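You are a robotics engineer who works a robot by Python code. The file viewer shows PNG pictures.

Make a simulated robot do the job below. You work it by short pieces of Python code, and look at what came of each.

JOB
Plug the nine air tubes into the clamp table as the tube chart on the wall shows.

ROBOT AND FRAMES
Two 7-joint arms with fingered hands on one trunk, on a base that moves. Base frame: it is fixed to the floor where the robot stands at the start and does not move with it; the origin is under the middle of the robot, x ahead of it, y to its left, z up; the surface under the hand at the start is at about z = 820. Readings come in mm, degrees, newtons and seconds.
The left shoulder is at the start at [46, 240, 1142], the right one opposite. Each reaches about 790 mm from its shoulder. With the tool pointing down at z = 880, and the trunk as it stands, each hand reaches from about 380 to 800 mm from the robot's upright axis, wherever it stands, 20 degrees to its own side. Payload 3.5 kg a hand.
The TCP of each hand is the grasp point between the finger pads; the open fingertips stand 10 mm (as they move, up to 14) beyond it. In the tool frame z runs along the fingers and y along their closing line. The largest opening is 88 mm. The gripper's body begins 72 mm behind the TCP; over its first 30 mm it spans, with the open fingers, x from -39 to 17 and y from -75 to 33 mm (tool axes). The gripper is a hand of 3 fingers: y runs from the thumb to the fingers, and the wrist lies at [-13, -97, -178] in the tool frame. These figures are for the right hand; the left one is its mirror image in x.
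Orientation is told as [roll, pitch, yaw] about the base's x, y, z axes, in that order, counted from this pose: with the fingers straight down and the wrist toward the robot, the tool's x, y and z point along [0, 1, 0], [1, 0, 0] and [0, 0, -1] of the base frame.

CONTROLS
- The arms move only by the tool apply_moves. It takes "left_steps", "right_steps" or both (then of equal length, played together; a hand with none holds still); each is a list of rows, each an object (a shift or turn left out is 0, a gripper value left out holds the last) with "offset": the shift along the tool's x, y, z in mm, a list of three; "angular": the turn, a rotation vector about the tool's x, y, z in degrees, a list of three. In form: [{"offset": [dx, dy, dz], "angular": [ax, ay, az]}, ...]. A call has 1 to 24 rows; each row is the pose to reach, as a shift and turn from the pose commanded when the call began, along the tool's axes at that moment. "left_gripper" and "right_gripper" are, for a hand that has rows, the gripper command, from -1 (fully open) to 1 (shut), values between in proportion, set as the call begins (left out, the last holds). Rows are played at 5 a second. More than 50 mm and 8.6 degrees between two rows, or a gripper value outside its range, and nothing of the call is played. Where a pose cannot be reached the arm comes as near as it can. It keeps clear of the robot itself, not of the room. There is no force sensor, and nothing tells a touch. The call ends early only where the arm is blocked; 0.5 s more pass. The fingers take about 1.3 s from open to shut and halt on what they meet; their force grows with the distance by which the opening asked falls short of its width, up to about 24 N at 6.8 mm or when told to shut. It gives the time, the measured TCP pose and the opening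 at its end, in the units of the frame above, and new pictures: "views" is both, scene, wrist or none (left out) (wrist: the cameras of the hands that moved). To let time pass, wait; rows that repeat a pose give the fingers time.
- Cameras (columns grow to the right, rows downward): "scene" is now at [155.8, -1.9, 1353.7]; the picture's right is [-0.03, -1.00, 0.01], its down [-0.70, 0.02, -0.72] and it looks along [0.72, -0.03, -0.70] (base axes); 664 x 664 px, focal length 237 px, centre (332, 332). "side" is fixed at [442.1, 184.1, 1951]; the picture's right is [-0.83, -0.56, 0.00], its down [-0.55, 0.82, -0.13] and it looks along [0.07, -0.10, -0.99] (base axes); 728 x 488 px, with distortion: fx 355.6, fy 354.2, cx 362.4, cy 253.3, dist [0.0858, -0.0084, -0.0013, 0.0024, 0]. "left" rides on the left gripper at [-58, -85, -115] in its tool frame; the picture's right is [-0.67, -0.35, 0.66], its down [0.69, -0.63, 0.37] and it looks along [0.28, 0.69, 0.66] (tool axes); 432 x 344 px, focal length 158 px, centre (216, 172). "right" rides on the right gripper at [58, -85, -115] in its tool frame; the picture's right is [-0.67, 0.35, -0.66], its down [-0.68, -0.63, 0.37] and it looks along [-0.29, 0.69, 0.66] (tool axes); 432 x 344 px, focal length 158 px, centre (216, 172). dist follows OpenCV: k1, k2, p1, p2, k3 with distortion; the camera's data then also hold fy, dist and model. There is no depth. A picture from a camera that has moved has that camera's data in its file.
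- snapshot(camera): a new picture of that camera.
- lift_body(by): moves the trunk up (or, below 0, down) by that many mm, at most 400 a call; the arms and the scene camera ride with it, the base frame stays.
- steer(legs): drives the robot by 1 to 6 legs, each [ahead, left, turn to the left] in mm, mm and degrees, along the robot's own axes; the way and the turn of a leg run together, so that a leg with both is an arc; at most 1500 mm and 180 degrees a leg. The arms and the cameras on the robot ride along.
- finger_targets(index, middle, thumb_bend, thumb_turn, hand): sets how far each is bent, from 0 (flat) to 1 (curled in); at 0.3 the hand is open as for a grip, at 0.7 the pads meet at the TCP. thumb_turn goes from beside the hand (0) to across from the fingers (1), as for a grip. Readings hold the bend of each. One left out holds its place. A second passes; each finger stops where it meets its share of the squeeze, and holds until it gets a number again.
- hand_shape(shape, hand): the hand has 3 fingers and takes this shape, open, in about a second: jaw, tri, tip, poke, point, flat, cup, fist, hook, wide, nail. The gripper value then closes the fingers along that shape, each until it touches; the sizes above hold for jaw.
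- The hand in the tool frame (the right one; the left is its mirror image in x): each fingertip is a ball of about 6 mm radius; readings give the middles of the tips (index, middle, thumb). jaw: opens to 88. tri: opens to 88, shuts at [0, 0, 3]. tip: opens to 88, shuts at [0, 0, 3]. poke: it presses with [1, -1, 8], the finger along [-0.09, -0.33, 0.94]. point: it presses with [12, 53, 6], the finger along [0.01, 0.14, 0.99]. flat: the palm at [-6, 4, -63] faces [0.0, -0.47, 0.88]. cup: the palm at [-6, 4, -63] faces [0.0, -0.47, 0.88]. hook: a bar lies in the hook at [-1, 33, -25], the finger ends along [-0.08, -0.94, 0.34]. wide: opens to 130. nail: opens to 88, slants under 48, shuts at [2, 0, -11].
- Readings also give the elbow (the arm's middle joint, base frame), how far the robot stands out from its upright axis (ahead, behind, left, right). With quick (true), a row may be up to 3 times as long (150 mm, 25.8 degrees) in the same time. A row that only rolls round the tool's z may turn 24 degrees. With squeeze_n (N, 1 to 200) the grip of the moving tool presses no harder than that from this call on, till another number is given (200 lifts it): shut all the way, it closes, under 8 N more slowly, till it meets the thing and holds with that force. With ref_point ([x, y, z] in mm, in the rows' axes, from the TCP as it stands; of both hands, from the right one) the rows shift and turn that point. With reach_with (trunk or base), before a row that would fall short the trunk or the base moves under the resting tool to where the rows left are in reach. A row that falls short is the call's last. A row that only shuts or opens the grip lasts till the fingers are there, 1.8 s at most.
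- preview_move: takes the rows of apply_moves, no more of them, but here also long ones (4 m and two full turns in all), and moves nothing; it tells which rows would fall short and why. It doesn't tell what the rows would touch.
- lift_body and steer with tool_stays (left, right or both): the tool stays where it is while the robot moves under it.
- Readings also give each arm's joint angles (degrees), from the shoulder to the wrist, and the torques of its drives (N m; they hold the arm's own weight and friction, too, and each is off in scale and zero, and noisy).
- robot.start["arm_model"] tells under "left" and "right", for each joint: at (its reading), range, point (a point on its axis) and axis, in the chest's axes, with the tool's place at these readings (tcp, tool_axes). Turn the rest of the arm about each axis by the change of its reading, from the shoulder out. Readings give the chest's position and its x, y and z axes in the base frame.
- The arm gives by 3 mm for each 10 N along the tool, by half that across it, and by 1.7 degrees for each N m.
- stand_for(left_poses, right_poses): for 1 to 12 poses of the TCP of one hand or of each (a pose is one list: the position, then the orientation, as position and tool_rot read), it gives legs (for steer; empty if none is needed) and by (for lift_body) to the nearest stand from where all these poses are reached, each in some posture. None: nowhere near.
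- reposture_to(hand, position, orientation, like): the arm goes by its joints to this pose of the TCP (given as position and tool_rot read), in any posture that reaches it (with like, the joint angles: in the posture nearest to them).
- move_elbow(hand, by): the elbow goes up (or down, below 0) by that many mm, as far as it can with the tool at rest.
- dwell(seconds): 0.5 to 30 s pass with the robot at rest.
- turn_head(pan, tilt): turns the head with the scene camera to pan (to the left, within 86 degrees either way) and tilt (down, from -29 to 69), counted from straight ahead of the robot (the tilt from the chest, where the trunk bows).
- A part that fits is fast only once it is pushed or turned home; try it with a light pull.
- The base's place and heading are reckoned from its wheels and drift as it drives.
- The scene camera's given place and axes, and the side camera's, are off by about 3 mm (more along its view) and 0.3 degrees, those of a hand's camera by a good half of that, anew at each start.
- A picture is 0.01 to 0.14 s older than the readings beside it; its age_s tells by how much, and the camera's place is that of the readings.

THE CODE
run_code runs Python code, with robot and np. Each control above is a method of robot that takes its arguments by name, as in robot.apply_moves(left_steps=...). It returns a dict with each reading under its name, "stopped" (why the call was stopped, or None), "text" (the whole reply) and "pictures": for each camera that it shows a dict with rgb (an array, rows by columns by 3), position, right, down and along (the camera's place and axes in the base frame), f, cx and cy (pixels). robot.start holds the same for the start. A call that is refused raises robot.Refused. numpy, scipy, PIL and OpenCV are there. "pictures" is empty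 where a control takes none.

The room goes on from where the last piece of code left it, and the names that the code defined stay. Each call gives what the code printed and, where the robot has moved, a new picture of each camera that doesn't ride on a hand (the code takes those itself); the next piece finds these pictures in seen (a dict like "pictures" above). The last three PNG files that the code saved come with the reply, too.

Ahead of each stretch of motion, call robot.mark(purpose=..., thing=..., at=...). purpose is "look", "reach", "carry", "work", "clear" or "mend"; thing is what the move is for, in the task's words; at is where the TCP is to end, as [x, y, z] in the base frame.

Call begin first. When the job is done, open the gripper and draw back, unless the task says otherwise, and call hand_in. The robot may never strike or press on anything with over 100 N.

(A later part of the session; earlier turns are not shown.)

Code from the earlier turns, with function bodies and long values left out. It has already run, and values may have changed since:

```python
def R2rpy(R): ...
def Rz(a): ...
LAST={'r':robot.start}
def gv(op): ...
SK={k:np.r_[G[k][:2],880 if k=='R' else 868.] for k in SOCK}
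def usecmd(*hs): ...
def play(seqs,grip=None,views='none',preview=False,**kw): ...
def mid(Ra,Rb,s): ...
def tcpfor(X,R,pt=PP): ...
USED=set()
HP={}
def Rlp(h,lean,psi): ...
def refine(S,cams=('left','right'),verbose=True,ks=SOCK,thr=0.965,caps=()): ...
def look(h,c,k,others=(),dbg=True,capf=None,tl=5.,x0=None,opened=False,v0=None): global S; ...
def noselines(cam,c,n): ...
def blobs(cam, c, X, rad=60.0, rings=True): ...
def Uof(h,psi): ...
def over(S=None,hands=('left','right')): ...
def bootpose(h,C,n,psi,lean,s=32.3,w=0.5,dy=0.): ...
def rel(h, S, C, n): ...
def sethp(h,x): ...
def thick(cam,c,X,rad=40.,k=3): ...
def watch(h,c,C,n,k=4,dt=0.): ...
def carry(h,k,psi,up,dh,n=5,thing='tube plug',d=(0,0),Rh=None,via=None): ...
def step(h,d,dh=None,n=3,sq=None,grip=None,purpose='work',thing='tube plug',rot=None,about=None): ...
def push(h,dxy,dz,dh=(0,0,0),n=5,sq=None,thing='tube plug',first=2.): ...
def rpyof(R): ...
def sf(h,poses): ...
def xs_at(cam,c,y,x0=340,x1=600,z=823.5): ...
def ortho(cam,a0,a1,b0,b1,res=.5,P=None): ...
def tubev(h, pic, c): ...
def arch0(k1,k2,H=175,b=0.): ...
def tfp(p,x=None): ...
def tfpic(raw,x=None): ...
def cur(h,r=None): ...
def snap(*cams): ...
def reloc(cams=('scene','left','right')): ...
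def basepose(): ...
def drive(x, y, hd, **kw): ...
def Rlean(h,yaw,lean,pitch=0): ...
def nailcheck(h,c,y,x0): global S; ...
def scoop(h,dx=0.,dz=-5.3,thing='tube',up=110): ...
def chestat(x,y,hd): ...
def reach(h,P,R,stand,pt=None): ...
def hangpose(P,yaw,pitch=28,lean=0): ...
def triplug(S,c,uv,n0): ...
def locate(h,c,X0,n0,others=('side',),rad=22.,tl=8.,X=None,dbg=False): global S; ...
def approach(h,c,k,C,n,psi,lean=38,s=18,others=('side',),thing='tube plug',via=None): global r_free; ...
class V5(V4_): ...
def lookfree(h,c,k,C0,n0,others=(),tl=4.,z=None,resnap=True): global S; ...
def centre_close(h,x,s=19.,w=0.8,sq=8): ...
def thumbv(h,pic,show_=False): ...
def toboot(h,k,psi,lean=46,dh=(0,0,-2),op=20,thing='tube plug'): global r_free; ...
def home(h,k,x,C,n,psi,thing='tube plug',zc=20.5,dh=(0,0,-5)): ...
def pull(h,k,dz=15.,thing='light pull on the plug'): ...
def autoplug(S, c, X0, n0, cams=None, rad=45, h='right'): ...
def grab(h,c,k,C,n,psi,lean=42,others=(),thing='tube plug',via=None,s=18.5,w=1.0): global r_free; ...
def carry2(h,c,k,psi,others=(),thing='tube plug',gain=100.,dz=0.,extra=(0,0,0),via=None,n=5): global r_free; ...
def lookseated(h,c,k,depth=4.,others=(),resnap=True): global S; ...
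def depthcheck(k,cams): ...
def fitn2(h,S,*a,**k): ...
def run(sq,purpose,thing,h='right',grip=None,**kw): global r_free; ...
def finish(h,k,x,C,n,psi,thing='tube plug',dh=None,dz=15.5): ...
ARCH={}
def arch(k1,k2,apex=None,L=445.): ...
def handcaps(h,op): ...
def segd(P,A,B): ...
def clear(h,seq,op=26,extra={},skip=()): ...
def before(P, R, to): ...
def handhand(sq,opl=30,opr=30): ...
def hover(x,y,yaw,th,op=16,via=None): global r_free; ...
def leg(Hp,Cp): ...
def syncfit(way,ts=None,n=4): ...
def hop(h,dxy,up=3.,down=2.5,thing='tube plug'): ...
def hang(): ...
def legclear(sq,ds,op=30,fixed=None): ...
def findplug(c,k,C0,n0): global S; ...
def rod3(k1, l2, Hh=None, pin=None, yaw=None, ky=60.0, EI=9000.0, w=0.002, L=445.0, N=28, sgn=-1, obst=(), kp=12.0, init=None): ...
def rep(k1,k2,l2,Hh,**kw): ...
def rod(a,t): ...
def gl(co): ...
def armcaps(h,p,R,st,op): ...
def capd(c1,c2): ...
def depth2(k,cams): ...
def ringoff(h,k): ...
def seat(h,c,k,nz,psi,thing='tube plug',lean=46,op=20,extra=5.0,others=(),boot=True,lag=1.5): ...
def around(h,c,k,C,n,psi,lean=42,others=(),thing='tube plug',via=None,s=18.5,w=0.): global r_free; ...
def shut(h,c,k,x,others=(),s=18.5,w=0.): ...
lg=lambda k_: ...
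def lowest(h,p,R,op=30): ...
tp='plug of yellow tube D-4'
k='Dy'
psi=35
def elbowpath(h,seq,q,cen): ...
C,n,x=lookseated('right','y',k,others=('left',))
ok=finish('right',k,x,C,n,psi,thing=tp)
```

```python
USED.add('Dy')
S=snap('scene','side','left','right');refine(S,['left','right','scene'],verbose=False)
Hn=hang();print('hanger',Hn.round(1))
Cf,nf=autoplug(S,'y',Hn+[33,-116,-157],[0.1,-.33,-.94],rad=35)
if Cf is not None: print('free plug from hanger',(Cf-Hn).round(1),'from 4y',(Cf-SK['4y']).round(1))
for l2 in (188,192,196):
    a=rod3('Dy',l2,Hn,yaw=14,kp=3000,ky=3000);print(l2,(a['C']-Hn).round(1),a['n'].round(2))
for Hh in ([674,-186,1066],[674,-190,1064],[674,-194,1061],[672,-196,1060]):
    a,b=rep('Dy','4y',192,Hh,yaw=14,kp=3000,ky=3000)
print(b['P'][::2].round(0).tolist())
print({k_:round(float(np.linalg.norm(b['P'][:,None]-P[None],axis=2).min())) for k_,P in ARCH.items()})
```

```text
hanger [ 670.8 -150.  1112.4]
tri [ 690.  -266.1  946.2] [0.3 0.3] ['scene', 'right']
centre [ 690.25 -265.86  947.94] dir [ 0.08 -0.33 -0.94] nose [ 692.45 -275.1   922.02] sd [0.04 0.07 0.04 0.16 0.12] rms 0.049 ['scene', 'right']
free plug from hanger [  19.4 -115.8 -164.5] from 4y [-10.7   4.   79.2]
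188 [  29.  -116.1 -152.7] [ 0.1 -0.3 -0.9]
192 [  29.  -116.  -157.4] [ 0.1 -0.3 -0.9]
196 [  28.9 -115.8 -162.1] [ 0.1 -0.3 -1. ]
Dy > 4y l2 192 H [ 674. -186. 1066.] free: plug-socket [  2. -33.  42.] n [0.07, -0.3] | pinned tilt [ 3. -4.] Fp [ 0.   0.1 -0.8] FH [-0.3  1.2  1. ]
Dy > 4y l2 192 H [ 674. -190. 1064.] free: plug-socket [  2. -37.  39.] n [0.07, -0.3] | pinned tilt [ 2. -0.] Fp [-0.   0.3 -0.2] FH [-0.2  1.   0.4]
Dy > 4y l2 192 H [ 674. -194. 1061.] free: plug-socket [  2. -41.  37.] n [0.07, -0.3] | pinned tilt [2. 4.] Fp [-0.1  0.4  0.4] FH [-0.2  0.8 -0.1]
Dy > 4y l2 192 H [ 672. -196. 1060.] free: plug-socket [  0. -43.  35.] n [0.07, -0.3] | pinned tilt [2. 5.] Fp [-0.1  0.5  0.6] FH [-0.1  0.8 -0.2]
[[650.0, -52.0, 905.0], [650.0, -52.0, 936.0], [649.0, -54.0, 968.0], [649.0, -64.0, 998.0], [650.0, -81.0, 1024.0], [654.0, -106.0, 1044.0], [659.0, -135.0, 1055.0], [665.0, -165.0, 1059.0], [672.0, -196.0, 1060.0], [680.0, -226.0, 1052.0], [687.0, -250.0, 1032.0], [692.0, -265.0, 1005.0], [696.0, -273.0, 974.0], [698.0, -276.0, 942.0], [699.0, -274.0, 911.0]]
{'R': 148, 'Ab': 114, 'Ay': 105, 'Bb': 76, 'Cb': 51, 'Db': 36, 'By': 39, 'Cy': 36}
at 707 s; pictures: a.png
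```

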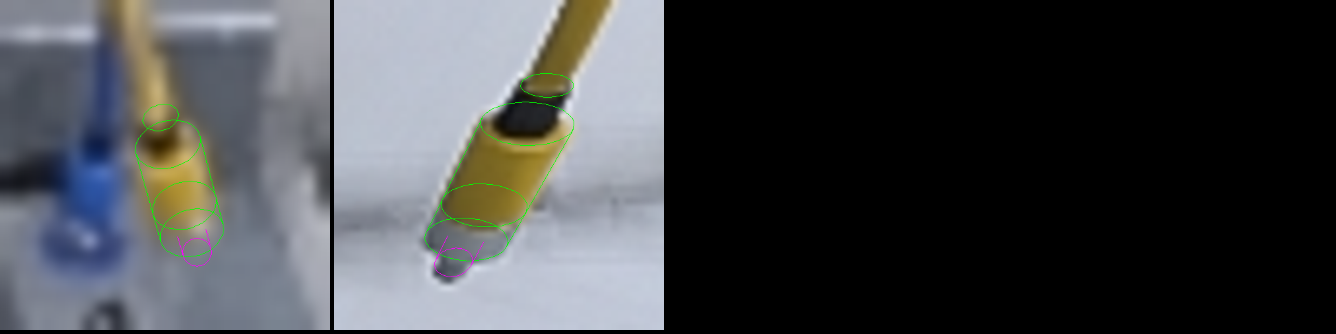

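```python
usecmd('left','right')
k='4y';psi=35
off=Rz(3)@(Cf-Hn)+[0,0,-1.5];C0=SK[k]+[2,-33,43];H=C0-off;n0=Rz(3)@nf;print('H',H)
pR,RR=cur('right');pL,RL=cur('left');U=Uof('right',35)
pg,Rg,W=bootpose('right',C0,n0,psi,42,s=18,w=34);print(pg,W,R2rpy(Rg))
pH,RH=hangpose(H,17,28)
way={'left':[(pL,RL),(pL+(pH-pL)*[.4,.4,.25],mid(RL,RH,.4)),(pL+(pH-pL)*.85,RH),(pH,RH)],
     'right':[(pR-22*U+[0,0,8],RR),(np.array([622,-150,937.]),mid(RR,Rg,.3)),(np.array([652,-314,937.]),mid(RR,Rg,.85)),(pg,Rg)]}
ts=[0,.16,.4,.78,1]
sq=syncfit(way,ts,13);sq={h:[cur(h)]*1+sq[h] for h in sq};print(len(sq['left']))
print(play(sq,preview=True)['text'][:200])
ex={'yD':leg(H,SK['Dy']+[0,0,62]),'yD2':leg(H,C0+[0,0,26]),'yDplug':SK['Dy']+np.array([[0,0,z] for z in (0,10,20,30,40,60)])}
clear('left',sq['left'],6);clear('right',sq['right'],30,extra=ex);handhand(sq,4,30)
p2,R2,_=bootpose('right',C0,n0,psi,42,s=18,w=0)
ext=[(p2,R2)]+[(tcpfor(SK[k]+[0,0,z],Rlp('right',l,35)),Rlp('right',l,35)) for z,l in((30,40),(39,46),(25,46))]
o,q=elbowpath('right',sq['right']+ext,LAST['r']['right_joint angles'],0.);print([v[2] for v in o],o[-1])
for p,R in ext: print(capd(armcaps('left',pH,RH,(49,-81,-3.7),6)[0],armcaps('right',p,R,(49,-81,-3.7),26)[0]))
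```

```text
H [ 677.5 -188.2 1077.7]
[ 680.6 -329.7  921.8] [ 0.6  0.8 -0.2] [ 35.6 -16.  -35. ]
14
every row is in reach
left fingertips at the last pose, as now bent (base frame): [[681.0, -191.0, 1080.0], [655.0, -186.0, 1111.0], [669.0, -193.0, 1074.0]]
right fingertips at the last pose, as now 
left clearance (mm,row,part) {'R': (182.2, 0.3, 2), 'Ab': (215.3, 0.3, 0), 'Ay': (206.0, 0.3, 0), 'Bb': (69.2, 0.3, 2), 'Cb': (182.1, 0.3, 0), 'Db': (28.0, 12.7, 2), 'By': (45.0, 0.3, 0), 'Cy': (195.7, 0.3, 0)}
right clearance (mm,row,part) {'R': (132.1, 0.3, 0), 'Ab': (102.4, 0.3, 0), 'Ay': (88.8, 0.3, 0), 'Bb': (71.1, 0.3, 0), 'Cb': (41.4, 0.3, 2), 'Db': (12.1, 0.3, 2), 'By': (51.7, 5.3, 4), 'Cy': (22.1, 0.3, 0), 'yD': (11.3, 0.3, 0), 'yD2': (26.5, 11.7, 2), 'yDplug': (11.0, 2, 2)}
hand-hand (54.4, 10, 9, 9)
[986, 984, 982, 981, 982, 985, 990, 1000, 1013, 1022, 1026, 1026, 1025, 1024, 1018, 1007, 1024, 1017] [310, -490, 1017]
(61, 9, 8)
(64, 9, 9)
(49, 9, 8)
(61, 9, 8)
at 707 s; pictures: scene, side
```

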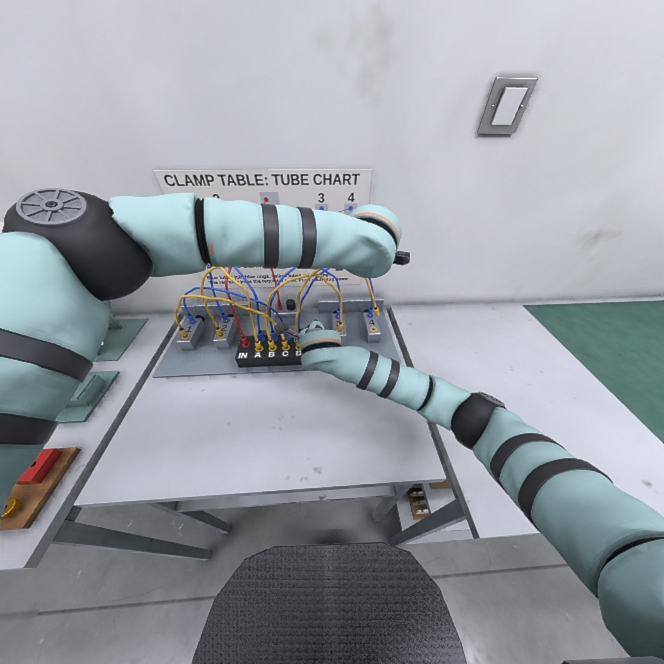

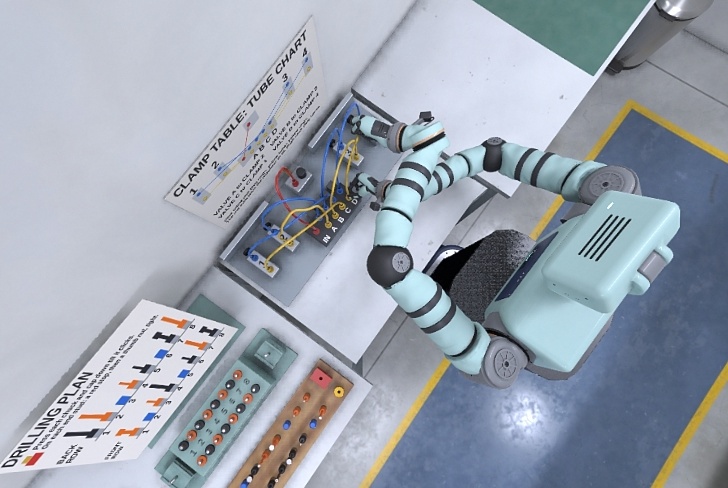

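```python
usecmd('left','right')
r=run(sq,'reach',tp,h='right',grip={'right':gv(30)})
C,n=findplug('y',k,C0,n0)
if C is not None: C,n=findplug('y',k,C,n)
```

```text
t 711.7 stopped None chest [67.6, -85.9, 1141.7]
left [679.9, -185.2, 1068.1] [-0.2, -27.9, 16.6] open 0.0 tips [[-5.4, 3.9, -10.2], [6.5, -1.0, -49.2], [-3.4, -8.9, -10.7]] elb [420.4, 49.0, 1228.9] q [114.9, 15.0, -90.5, 67.6, 80.0, -106.7, 135.5]
right [676.2, -330.6, 920.2] [35.6, -15.9, -34.8] open 31.8 tips [[-0.2, 21.0, 2.6], [-7.1, -3.5, -40.4], [0.1, -22.3, 2.0]] elb [282.7, -532.8, 1020.8] q [50.7, 53.4, -44.8, 102.0, 31.1, -66.9, 121.9]
left gap 13.0
tri [ 701.5 -302.   909.9] [1.2 1.2] ['scene', 'right']
centre [ 702.04 -300.96  911.66] dir [ 0.1  -0.3  -0.95] nose [ 704.89 -309.37  885.52] sd [0.16 0.04 0.15 0.06 0.21] rms 0.044 ['scene', 'right']
plug - socket [  1.1 -31.1  42.9] from hanger [  26.  -113.7 -165.9]
w,y,s,lean,yaw [35.3 -0.9 18.5 43.3 -0.7]
tri [ 701.4 -302.   910.1] [1.3 1.3] ['scene', 'right']
centre [ 702.08 -300.96  911.7 ] dir [ 0.11 -0.31 -0.95] nose [ 705.03 -309.4   885.58] sd [0.13 0.03 0.12 0.06 0.18] rms 0.045 ['scene', 'right']
plug - socket [  1.2 -31.1  42.9] from hanger [  26.1 -113.7 -165.8]
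w,y,s,lean,yaw [35.3 -0.8 18.5 43.4 -0.5]
at 712 s; pictures: scene, side, a.png
```

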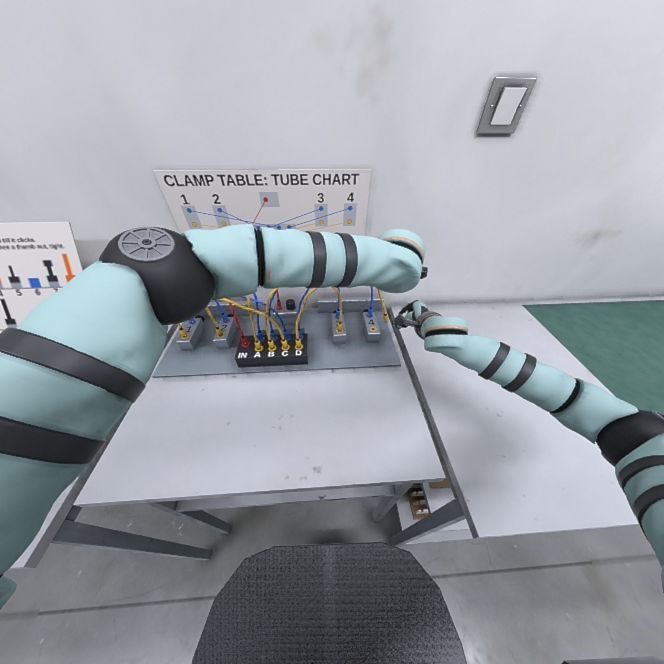

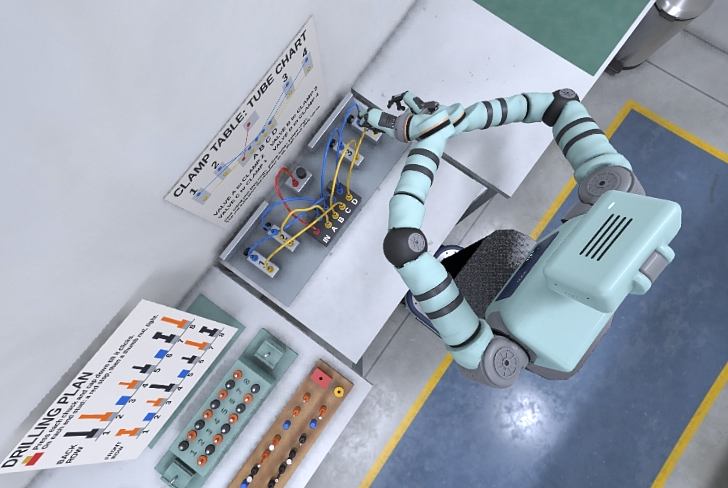

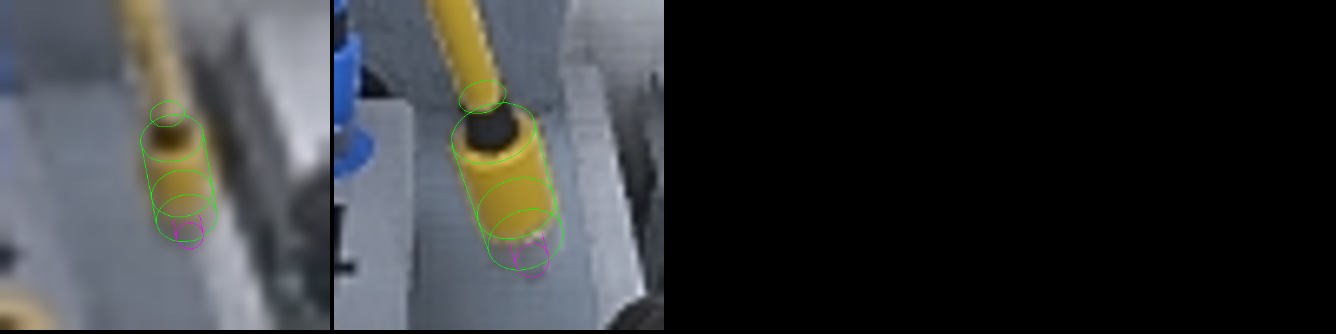

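```python
C2,n2,x=around('right','y',k,C,n,psi,others=(),thing=tp,w=0.)
```

```text
elbow [305.1, -509.9, 1012.2]
centre [ 702.04 -301.39  911.7 ] dir [ 0.11 -0.32 -0.94] nose [ 705.16 -310.23  885.74] sd [0.07 0.03 0.04 0.07 0.23] rms 0.049 ['right']
nose-socket [  4.23 -40.35  16.99] top [  0.1  -28.63  51.42] pinch [  1.7  -31.38  42.72] track [ 0.68 -0.64 -1.35]
w,y,s,lean,yaw [-0.5 -0.3 17.1 42.1  0.9]
at 713 s; pictures: scene, side, a.png
```

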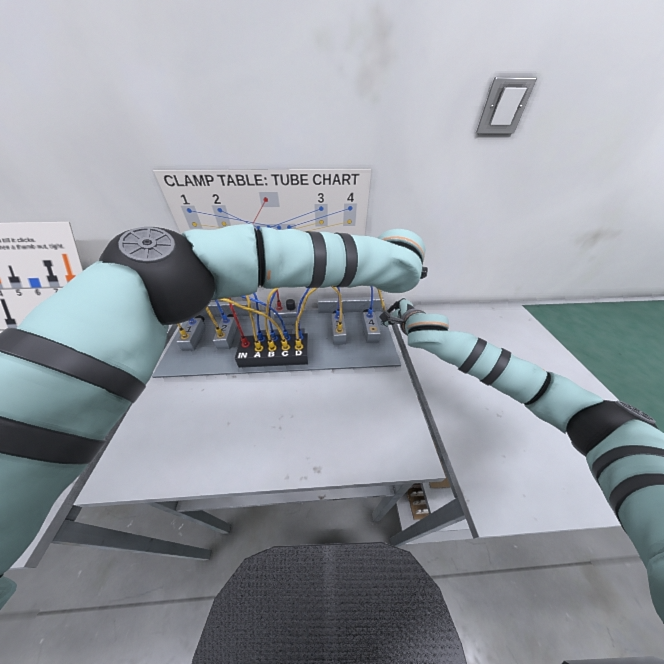

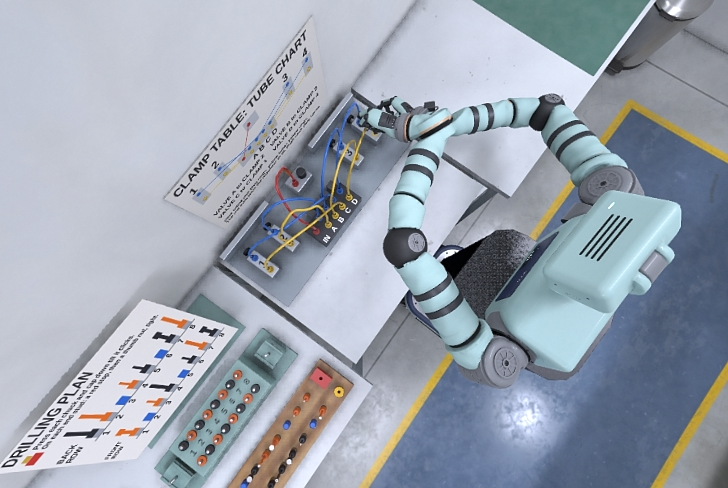

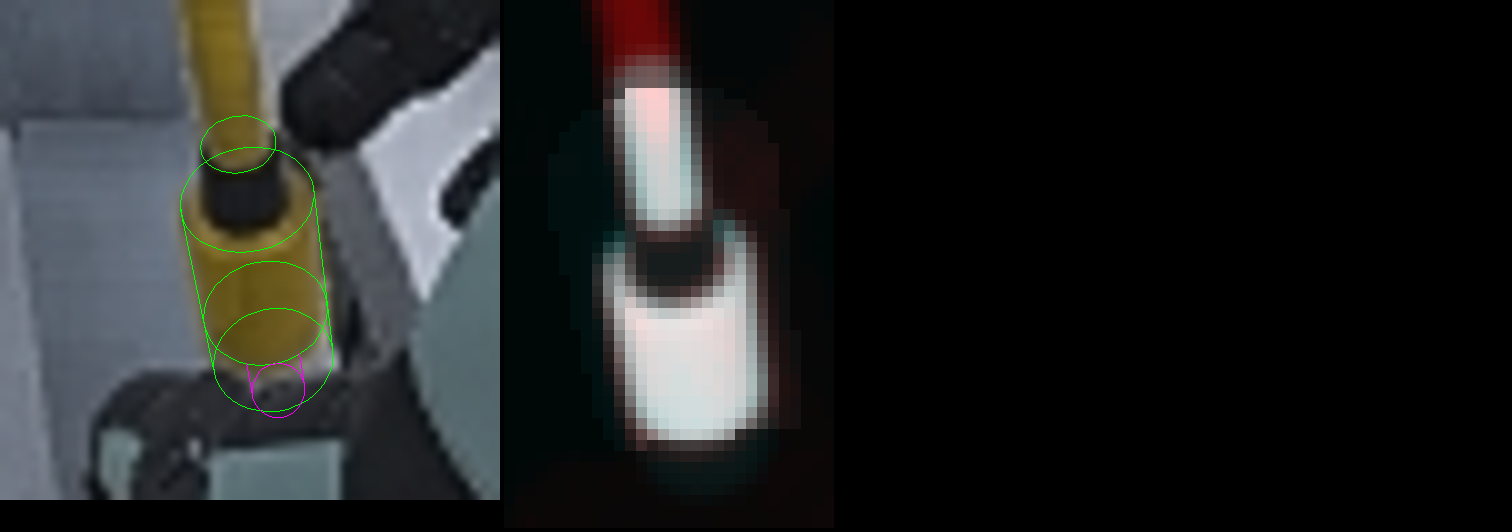

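```python
nz=shut('right','y',k,x,others=(),w=0.)
```

```text
closed 714.3 9.8 22.0 [[-0.3, 8.0, 2.8], [-7.8, -2.9, -40.6], [0.5, -13.9, 1.1]]
right rings ['4y'] chart 5 e [-0.01  0.33 -0.04  0.11 -0.   -0.05] rms 0.05
track [ 0.47 -0.87 -0.56] rot err [-0.43  0.38 -0.31] thumb v 213.8
right w,y,s,lean,yaw [-0.9  -3.43 16.66 40.99 -0.61] sd [0.06 0.05 0.17 0.33 0.43] rms 0.068 [] | nose [ 700.58 -308.68  887.46] tilt [  4.55 -18.4 ]
nose - socket [ -0.35 -38.81  18.71] top [ -3.26 -27.05  53.25]
at 714 s; pictures: scene, side, a.png
```

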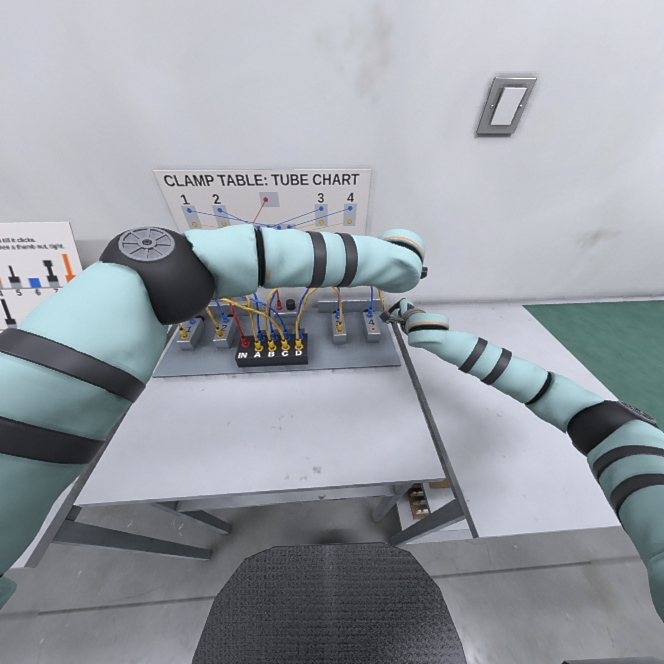

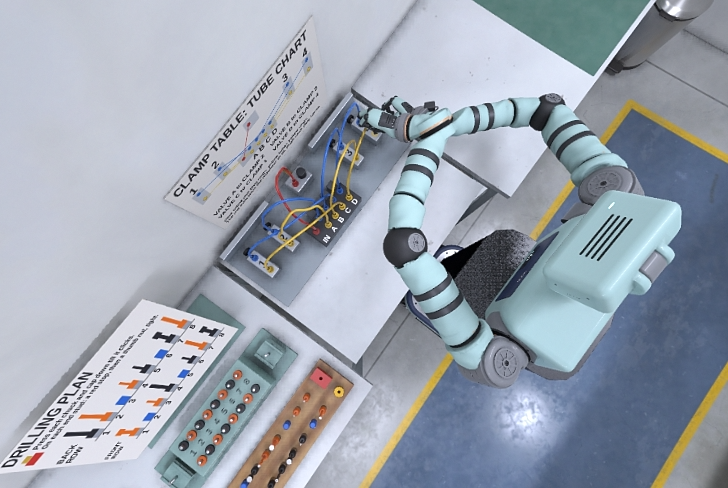

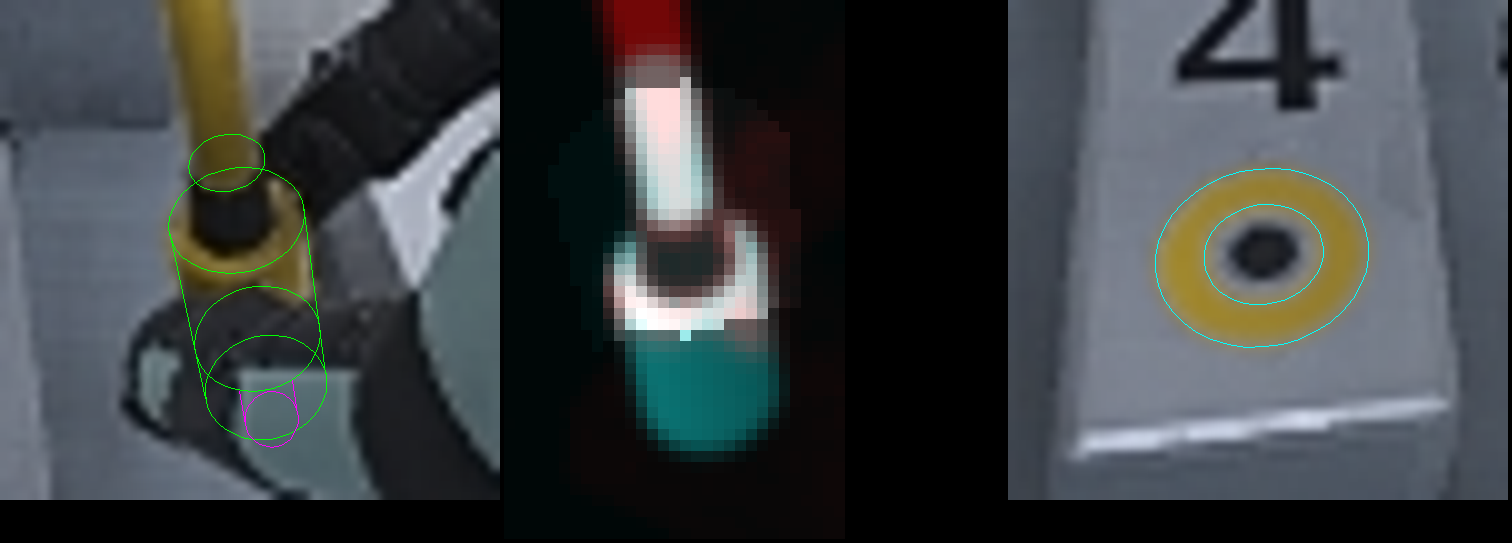

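```python
r=carry('right',k,psi,3.,np.array([0.,-3.,-.5]),thing=tp,n=6);r_free=r
nz=look('right','y',k,x0=HP['right']['x'],tl=8.)
ro=ringoff('right',k)
```

```text
t 716.1 stopped None chest [67.6, -85.7, 1141.9]
left [680.9, -190.1, 1068.9] [-0.2, -27.9, 16.7] open 0.0 tips [[-5.4, 3.9, -10.2], [6.5, -1.0, -49.2], [-3.4, -8.9, -10.7]] elb [417.9, 44.5, 1226.5] q [114.9, 14.2, -90.4, 66.5, 79.9, -106.6, 135.1]
right [702.0, -275.0, 900.2] [48.7, -0.4, -34.8] open 8.1 tips [[2.3, 8.1, 4.0], [-7.3, -2.0, -48.0], [-0.1, -13.0, 1.7]] elb [299.6, -501.5, 1001.0] q [52.7, 45.6, -44.4, 90.8, 38.5, -53.7, 121.6]
gap 21.4
right rings [] chart 6 e [ 0.24 -0.63 -0.12  0.06 -0.01 -0.14] rms 0.02
track [ 1.22 -0.74 -0.91] rot err [-0.09  0.18 -0.19] thumb v 213.46
right w,y,s,lean,yaw [-1.   -3.07 16.67 37.89  0.52] sd [0.06 0.05 0.17 0.34 0.43] rms 0.067 [] | nose [ 701.67 -272.01  871.21] tilt [-1.01 -3.28]
nose - socket [ 0.75 -2.14  2.46] top [ 1.39 -0.04 39.  ]
ring 4y [None, None, None]
at 716 s; pictures: scene, side, a.png
```

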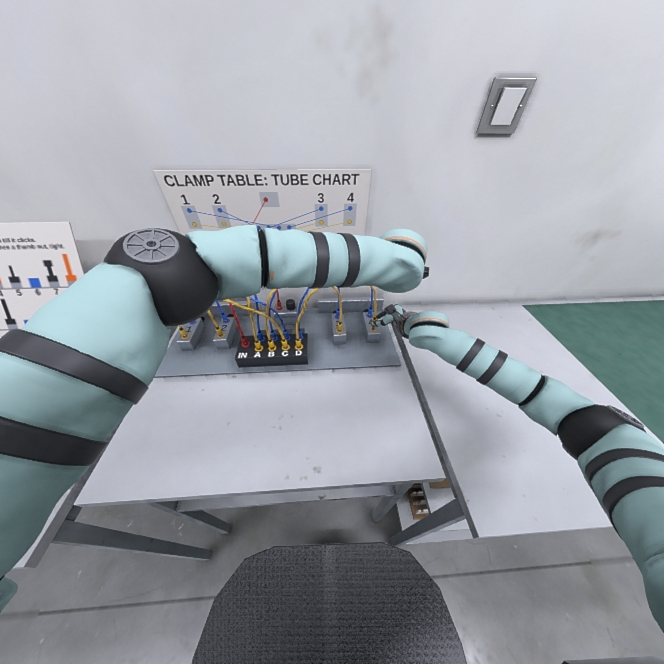

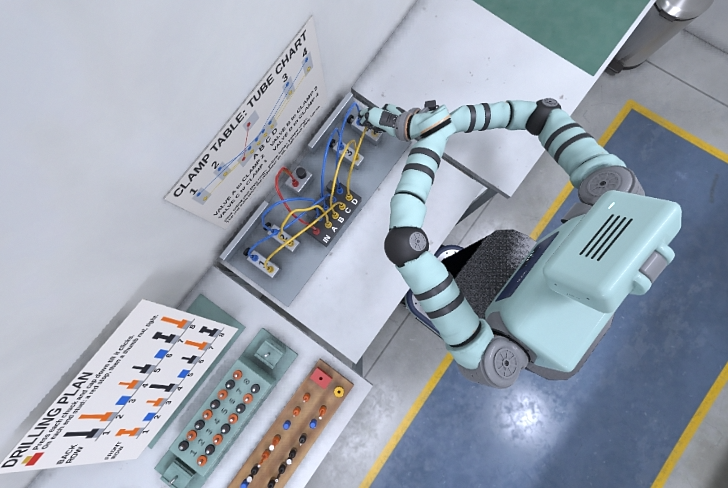

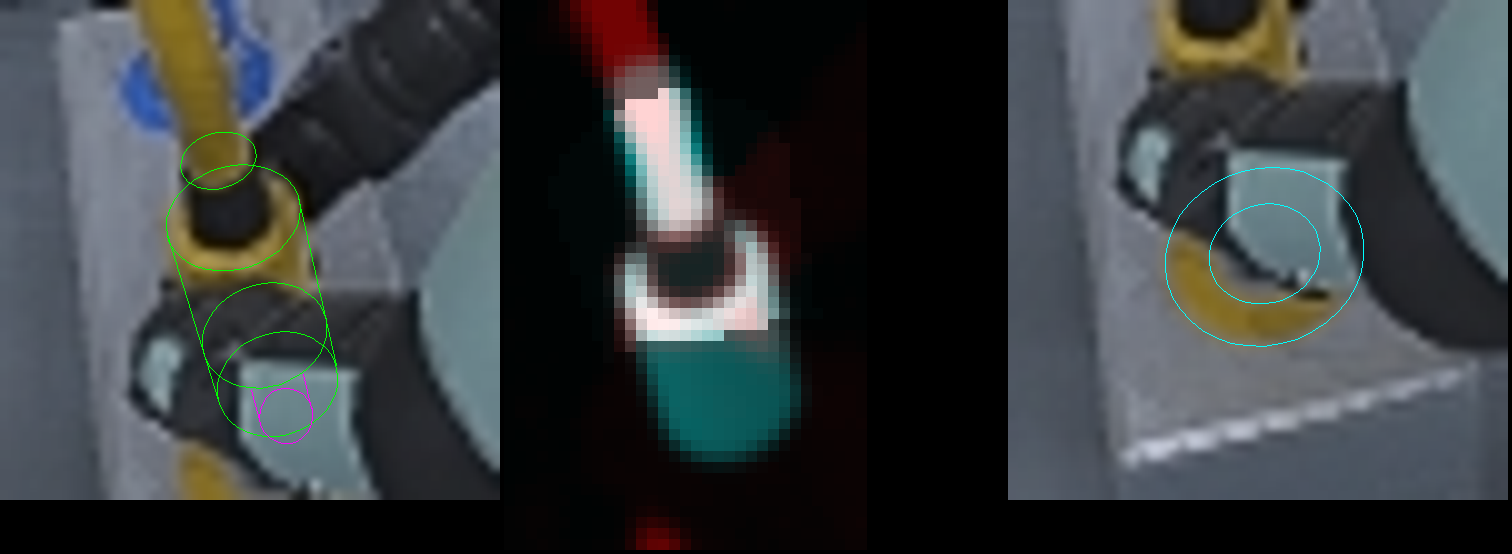

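```python
r=step('right',[-1.1,1.5,0],dh=[-.5,-1,0],n=2,purpose='carry',thing=tp);r_free=r
nz=look('right','y',k,x0=HP['right']['x'],tl=8.)
ro=ringoff('right',k)
```

```text
t 717.0 None pos [699.9, -271.7, 898.3] cmd [ 701.6 -271.   901. ] F [ 1.1  0.5 -0.8] gap 21.4 [[2.3, 8.1, 4.0], [-7.3, -2.0, -48.0], [-0.1, -13.0, 1.7]]
right rings [] chart 7 e [-0.26 -0.87  0.27 -0.05 -0.05 -0.08] rms 0.17
track [ 0.96 -1.09 -0.77] rot err [-0.14  0.16 -0.2 ] thumb v 213.46
right w,y,s,lean,yaw [-0.71 -3.06 16.88 39.45 -0.69] sd [0.06 0.05 0.14 0.29 0.38] rms 0.065 [] | nose [ 700.45 -269.74  871.07] tilt [-1.1  -1.35]
nose - socket [-0.48  0.14  2.32] top [ 0.22  1.   38.9 ]
ring 4y [None, None, None]
at 717 s; pictures: scene, side, a.png
```

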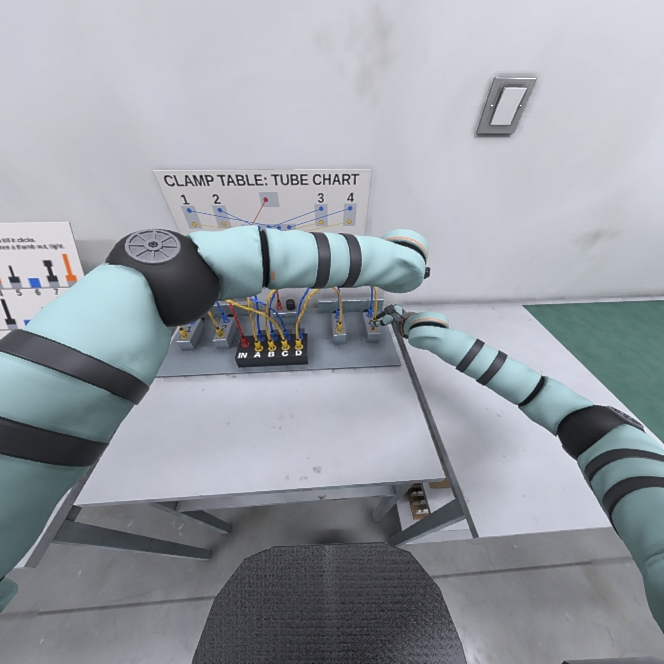

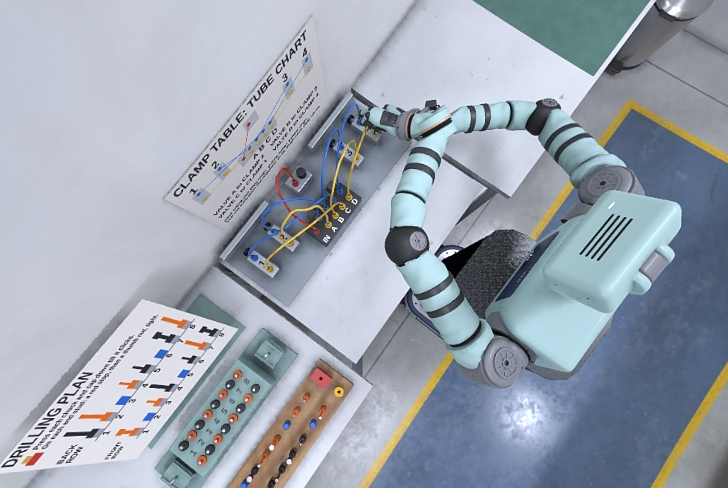

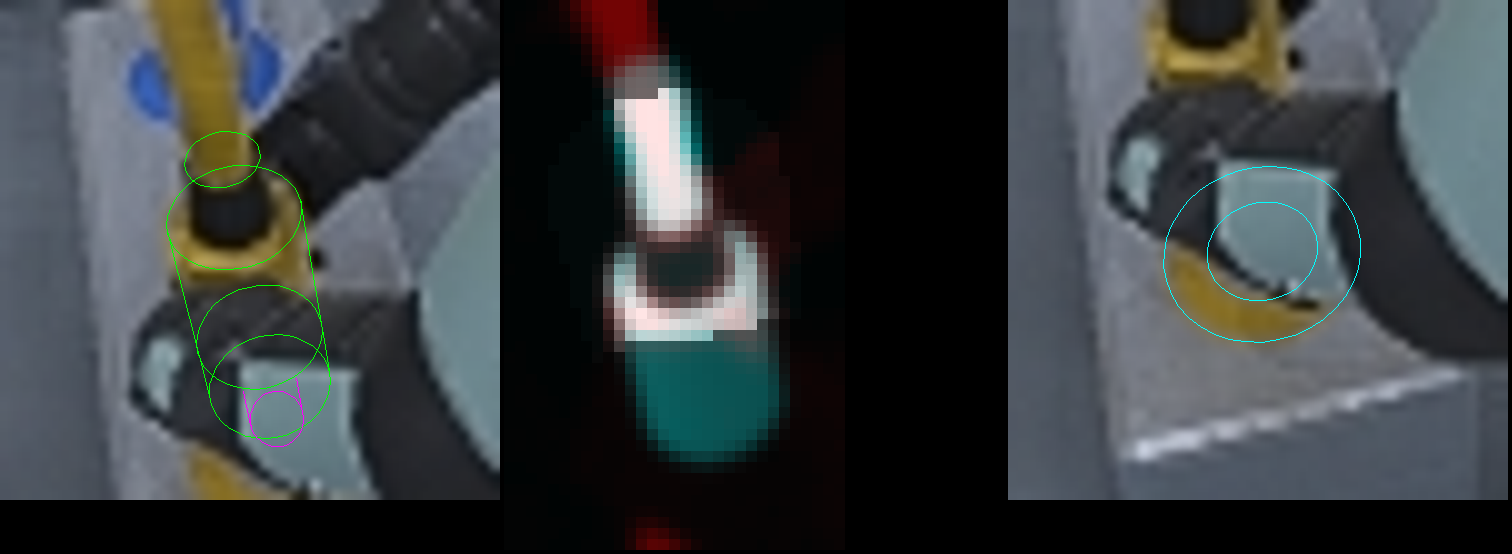

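```python
ok=seat('right','y',k,np.array([-.2,.4,2.4]),psi,thing=tp)
if ok: C,n,x=lookseated('right','y',k)
```

```text
t 718.3 F [2.  0.6 3.8] gap 21.9
right rings [] chart 7 e [ 1.19 -0.64  1.15 -0.07 -0.1  -0.13] rms 0.23
track [ 0.31 -1.07  0.66] rot err [-0.05  0.06 -0.18] thumb v 212.14
right w,y,s,lean,yaw [ 0.23 -1.76 16.43 35.3  -2.26] sd [0.06 0.05 0.13 0.29 0.35] rms 0.063 [] | nose [ 699.96 -271.2   865.65] tilt [-4.65 -3.78]
nose - socket [-0.97 -1.32 -3.1 ] top [ 2.    1.09 33.3 ]
start tilt 0.5
centre [ 701.21 -269.66  892.39] dir [-0.01 -0.01 -1.  ] nose [ 700.9  -269.84  864.79] sd [0.08 0.03 0.15 0.09 0.17] rms 0.06 ['right']
nose-socket [-0.  0. -4.] boot [ 0.5  0.3 38.6] pinch [ 0.2 -1.4 38.3] track [ 0.5 -0.9 -0.7]
w,y,s,lean,yaw [ 1.5 -0.8 31.9 45.6 -0.4]
at 720 s; pictures: scene, side, a.png
```

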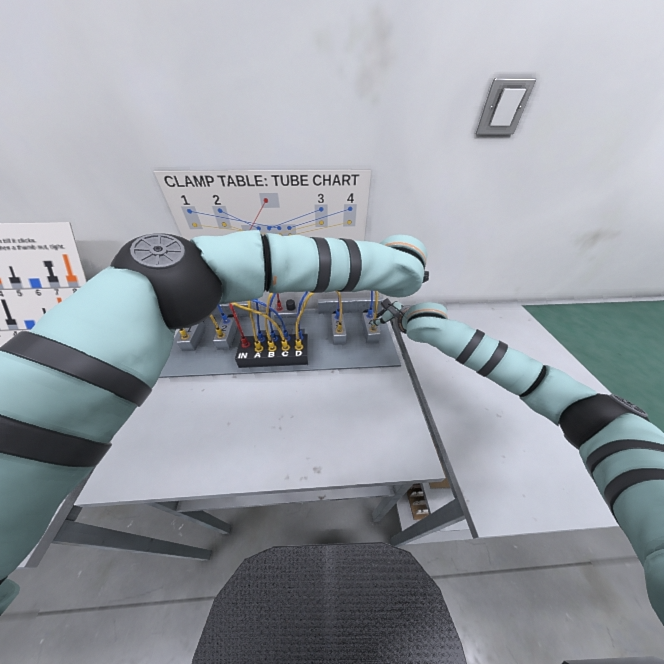

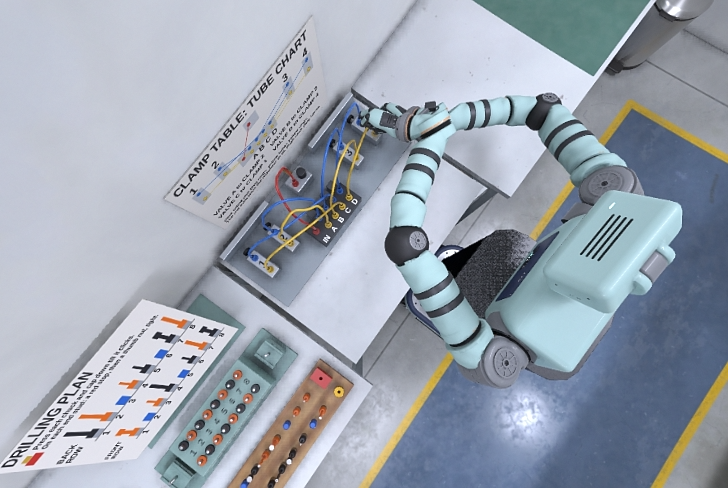

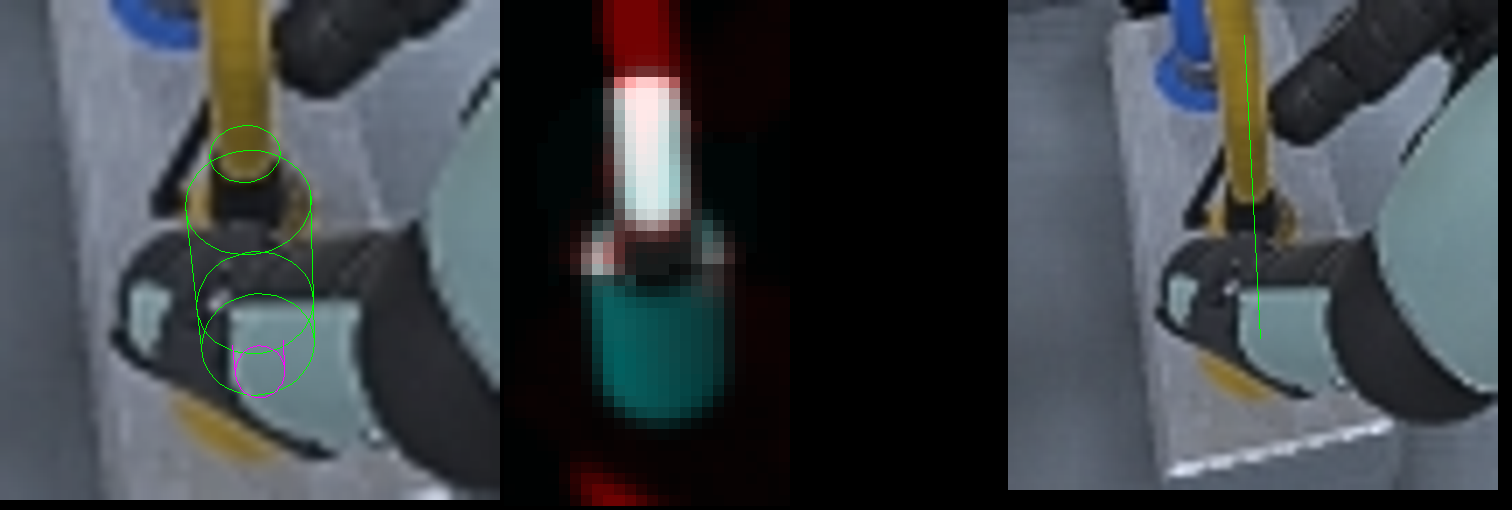

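```python
ok=finish('right',k,x,C,n,psi,thing=tp)
print(ok)
```

```text
closed 721.2 0.2 14.8 [[1.3, 5.2, 3.7], [-7.1, -2.7, -44.2], [0.3, -9.6, 3.1]]
t 723.6 None pos [696.1, -271.4, 898.9] cmd [ 699.  -271.   892.1] F [ 3.1  0.5 17.7] gap 14.3 [[1.7, 3.4, 4.4], [-6.6, -2.0, -48.5], [1.7, -10.9, 3.6]]
pinch [ 0.1 -0.2 29. ] thumb v 208.1 F [ 2.6  0.3 17.7] gap 14.3
t 725.5 None pos [697.7, -270.1, 905.4] cmd [ 698.8 -271.2  907.6] F [ 1.   0.6 -7.4] gap 14.6 [[2.3, 2.7, 2.5], [-6.6, -2.0, -48.5], [-3.3, -10.7, 3.5]]
pinch [ 0.5  1.1 35.4] thumb v 210.1 F [ 1.   0.6 -7.4] gap 14.6
True
at 726 s; pictures: scene, side, a.png
```

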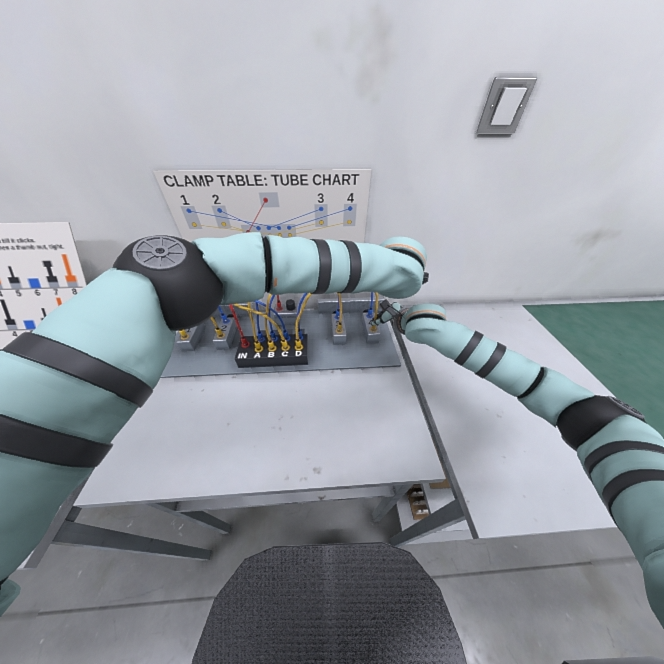

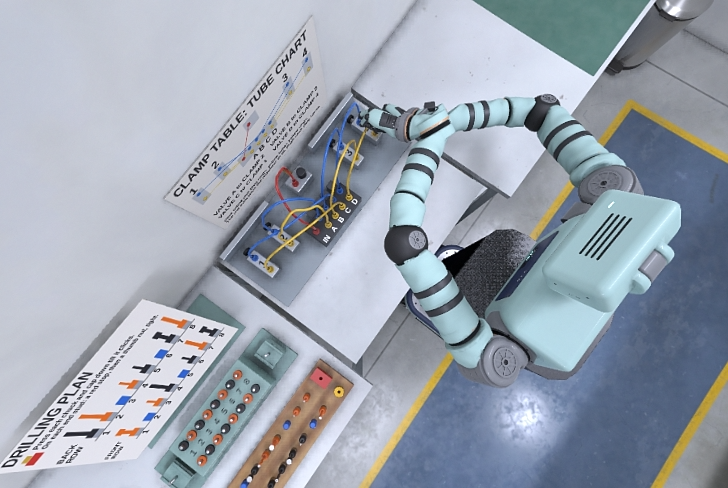

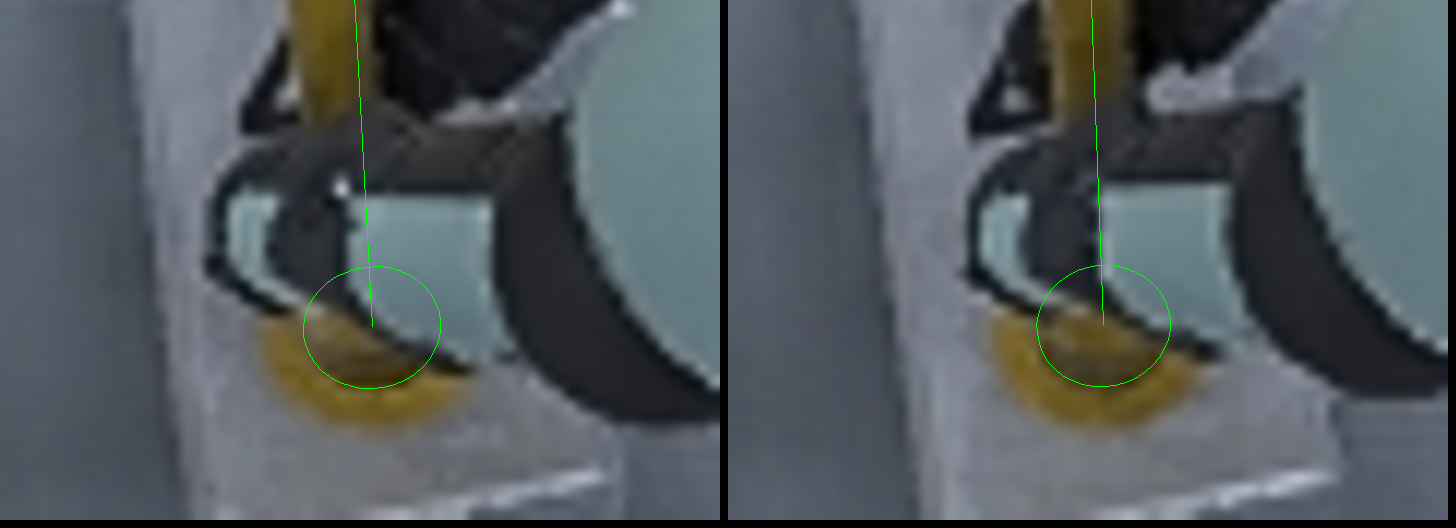

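```python
USED.add('4y')
a,b=rep('Dy','4y',199,hang(),yaw=17,kp=3000,ky=3000)
ARCH['Dy']=np.vstack([lg('Dy'),b['P'][:-1],lg('4y')[::-1]])
usecmd('left','right')
pL,RL=cur('left');pR,RR=cur('right');U=Uof('right',35);zL=RL[:,2]
pLf,RLf=hangpose((555,-70,1160),12,22);pRf,RRf=np.array([570,-360,975.]),Rlp('right',44,35)
way={'left':[(pL-40*zL,RL),(np.array([615,-150,1140.]),mid(RL,RLf,.5)),(pLf,RLf)],
     'right':[(pR-26*U+[0,0,10],RR),(np.array([635,-330,945.]),mid(RR,RRf,.5)),(pRf,RRf)]}
sq=syncfit(way,[0,.25,.6,1],9);sq={h:[cur(h)]*2+sq[h] for h in sq};print(len(sq['left']))
print(play(sq,preview=True)['text'][:100])
clear('left',sq['left'],40);clear('right',sq['right'],40);handhand(sq,40,40)
o,q=elbowpath('right',sq['right'],LAST['r']['right_joint angles'],0.);print([v[2] for v in o],o[-1])
print([capd(armcaps('left',*sq['left'][i],(49,-81,-3.7),40)[0],armcaps('right',*sq['right'][i],(49,-81,-3.7),40)[0])[0] for i in range(len(sq['left']))])
for h in sq:
    p,R=sq[h][-1];print(h,'final clearance',round(min(segd(P,p+R@A,p+R@B).min()-r_-3 for P in ARCH.values() for A,B,r_ in handcaps(h,40))))
```

```text
Dy > 4y l2 199 H [ 677.3 -193.3 1066.8] free: plug-socket [ 12. -38.  34.] n [0.08, -0.27] | pinned tilt [-1.  5.] Fp [-0.1  0.4  0.6] FH [-0.1  0.2  0.4]
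11
every row is in reach
left fingertips at the last pose, as now bent (base frame): [[558.0, -73.0, 11
left clearance (mm,row,part) {'R': (186.1, 11, 2), 'Ab': (202.5, 11, 2), 'Ay': (170.9, 11, 2), 'Bb': (63.8, 0.3, 2), 'Cb': (196.4, 11, 2), 'Db': (15.4, 0.3, 2), 'By': (49.2, 0.3, 2), 'Cy': (195.6, 11, 2), 'Dy': (14.9, 3, 0)}
right clearance (mm,row,part) {'R': (284.7, 0.3, 0), 'Ab': (299.9, 0.3, 0), 'Ay': (287.0, 0.3, 9), 'Bb': (107.3, 0.3, 2), 'Cb': (227.9, 0.3, 0), 'Db': (31.0, 0.3, 2), 'By': (77.7, 0.3, 0), 'Cy': (230.5, 0.3, 0), 'Dy': (13.4, 2.3, 2)}
hand-hand (35.6, 0, 1, 9)
[1016, 1016, 1018, 1021, 1025, 1031, 1039, 1047, 1058, 1068, 1073] [193, -601, 1073]
[36, 36, 42, 55, 75, 96, 118, 136, 158, 180, 192]
left final clearance 124
right final clearance 137
at 726 s; pictures: scene, side
```

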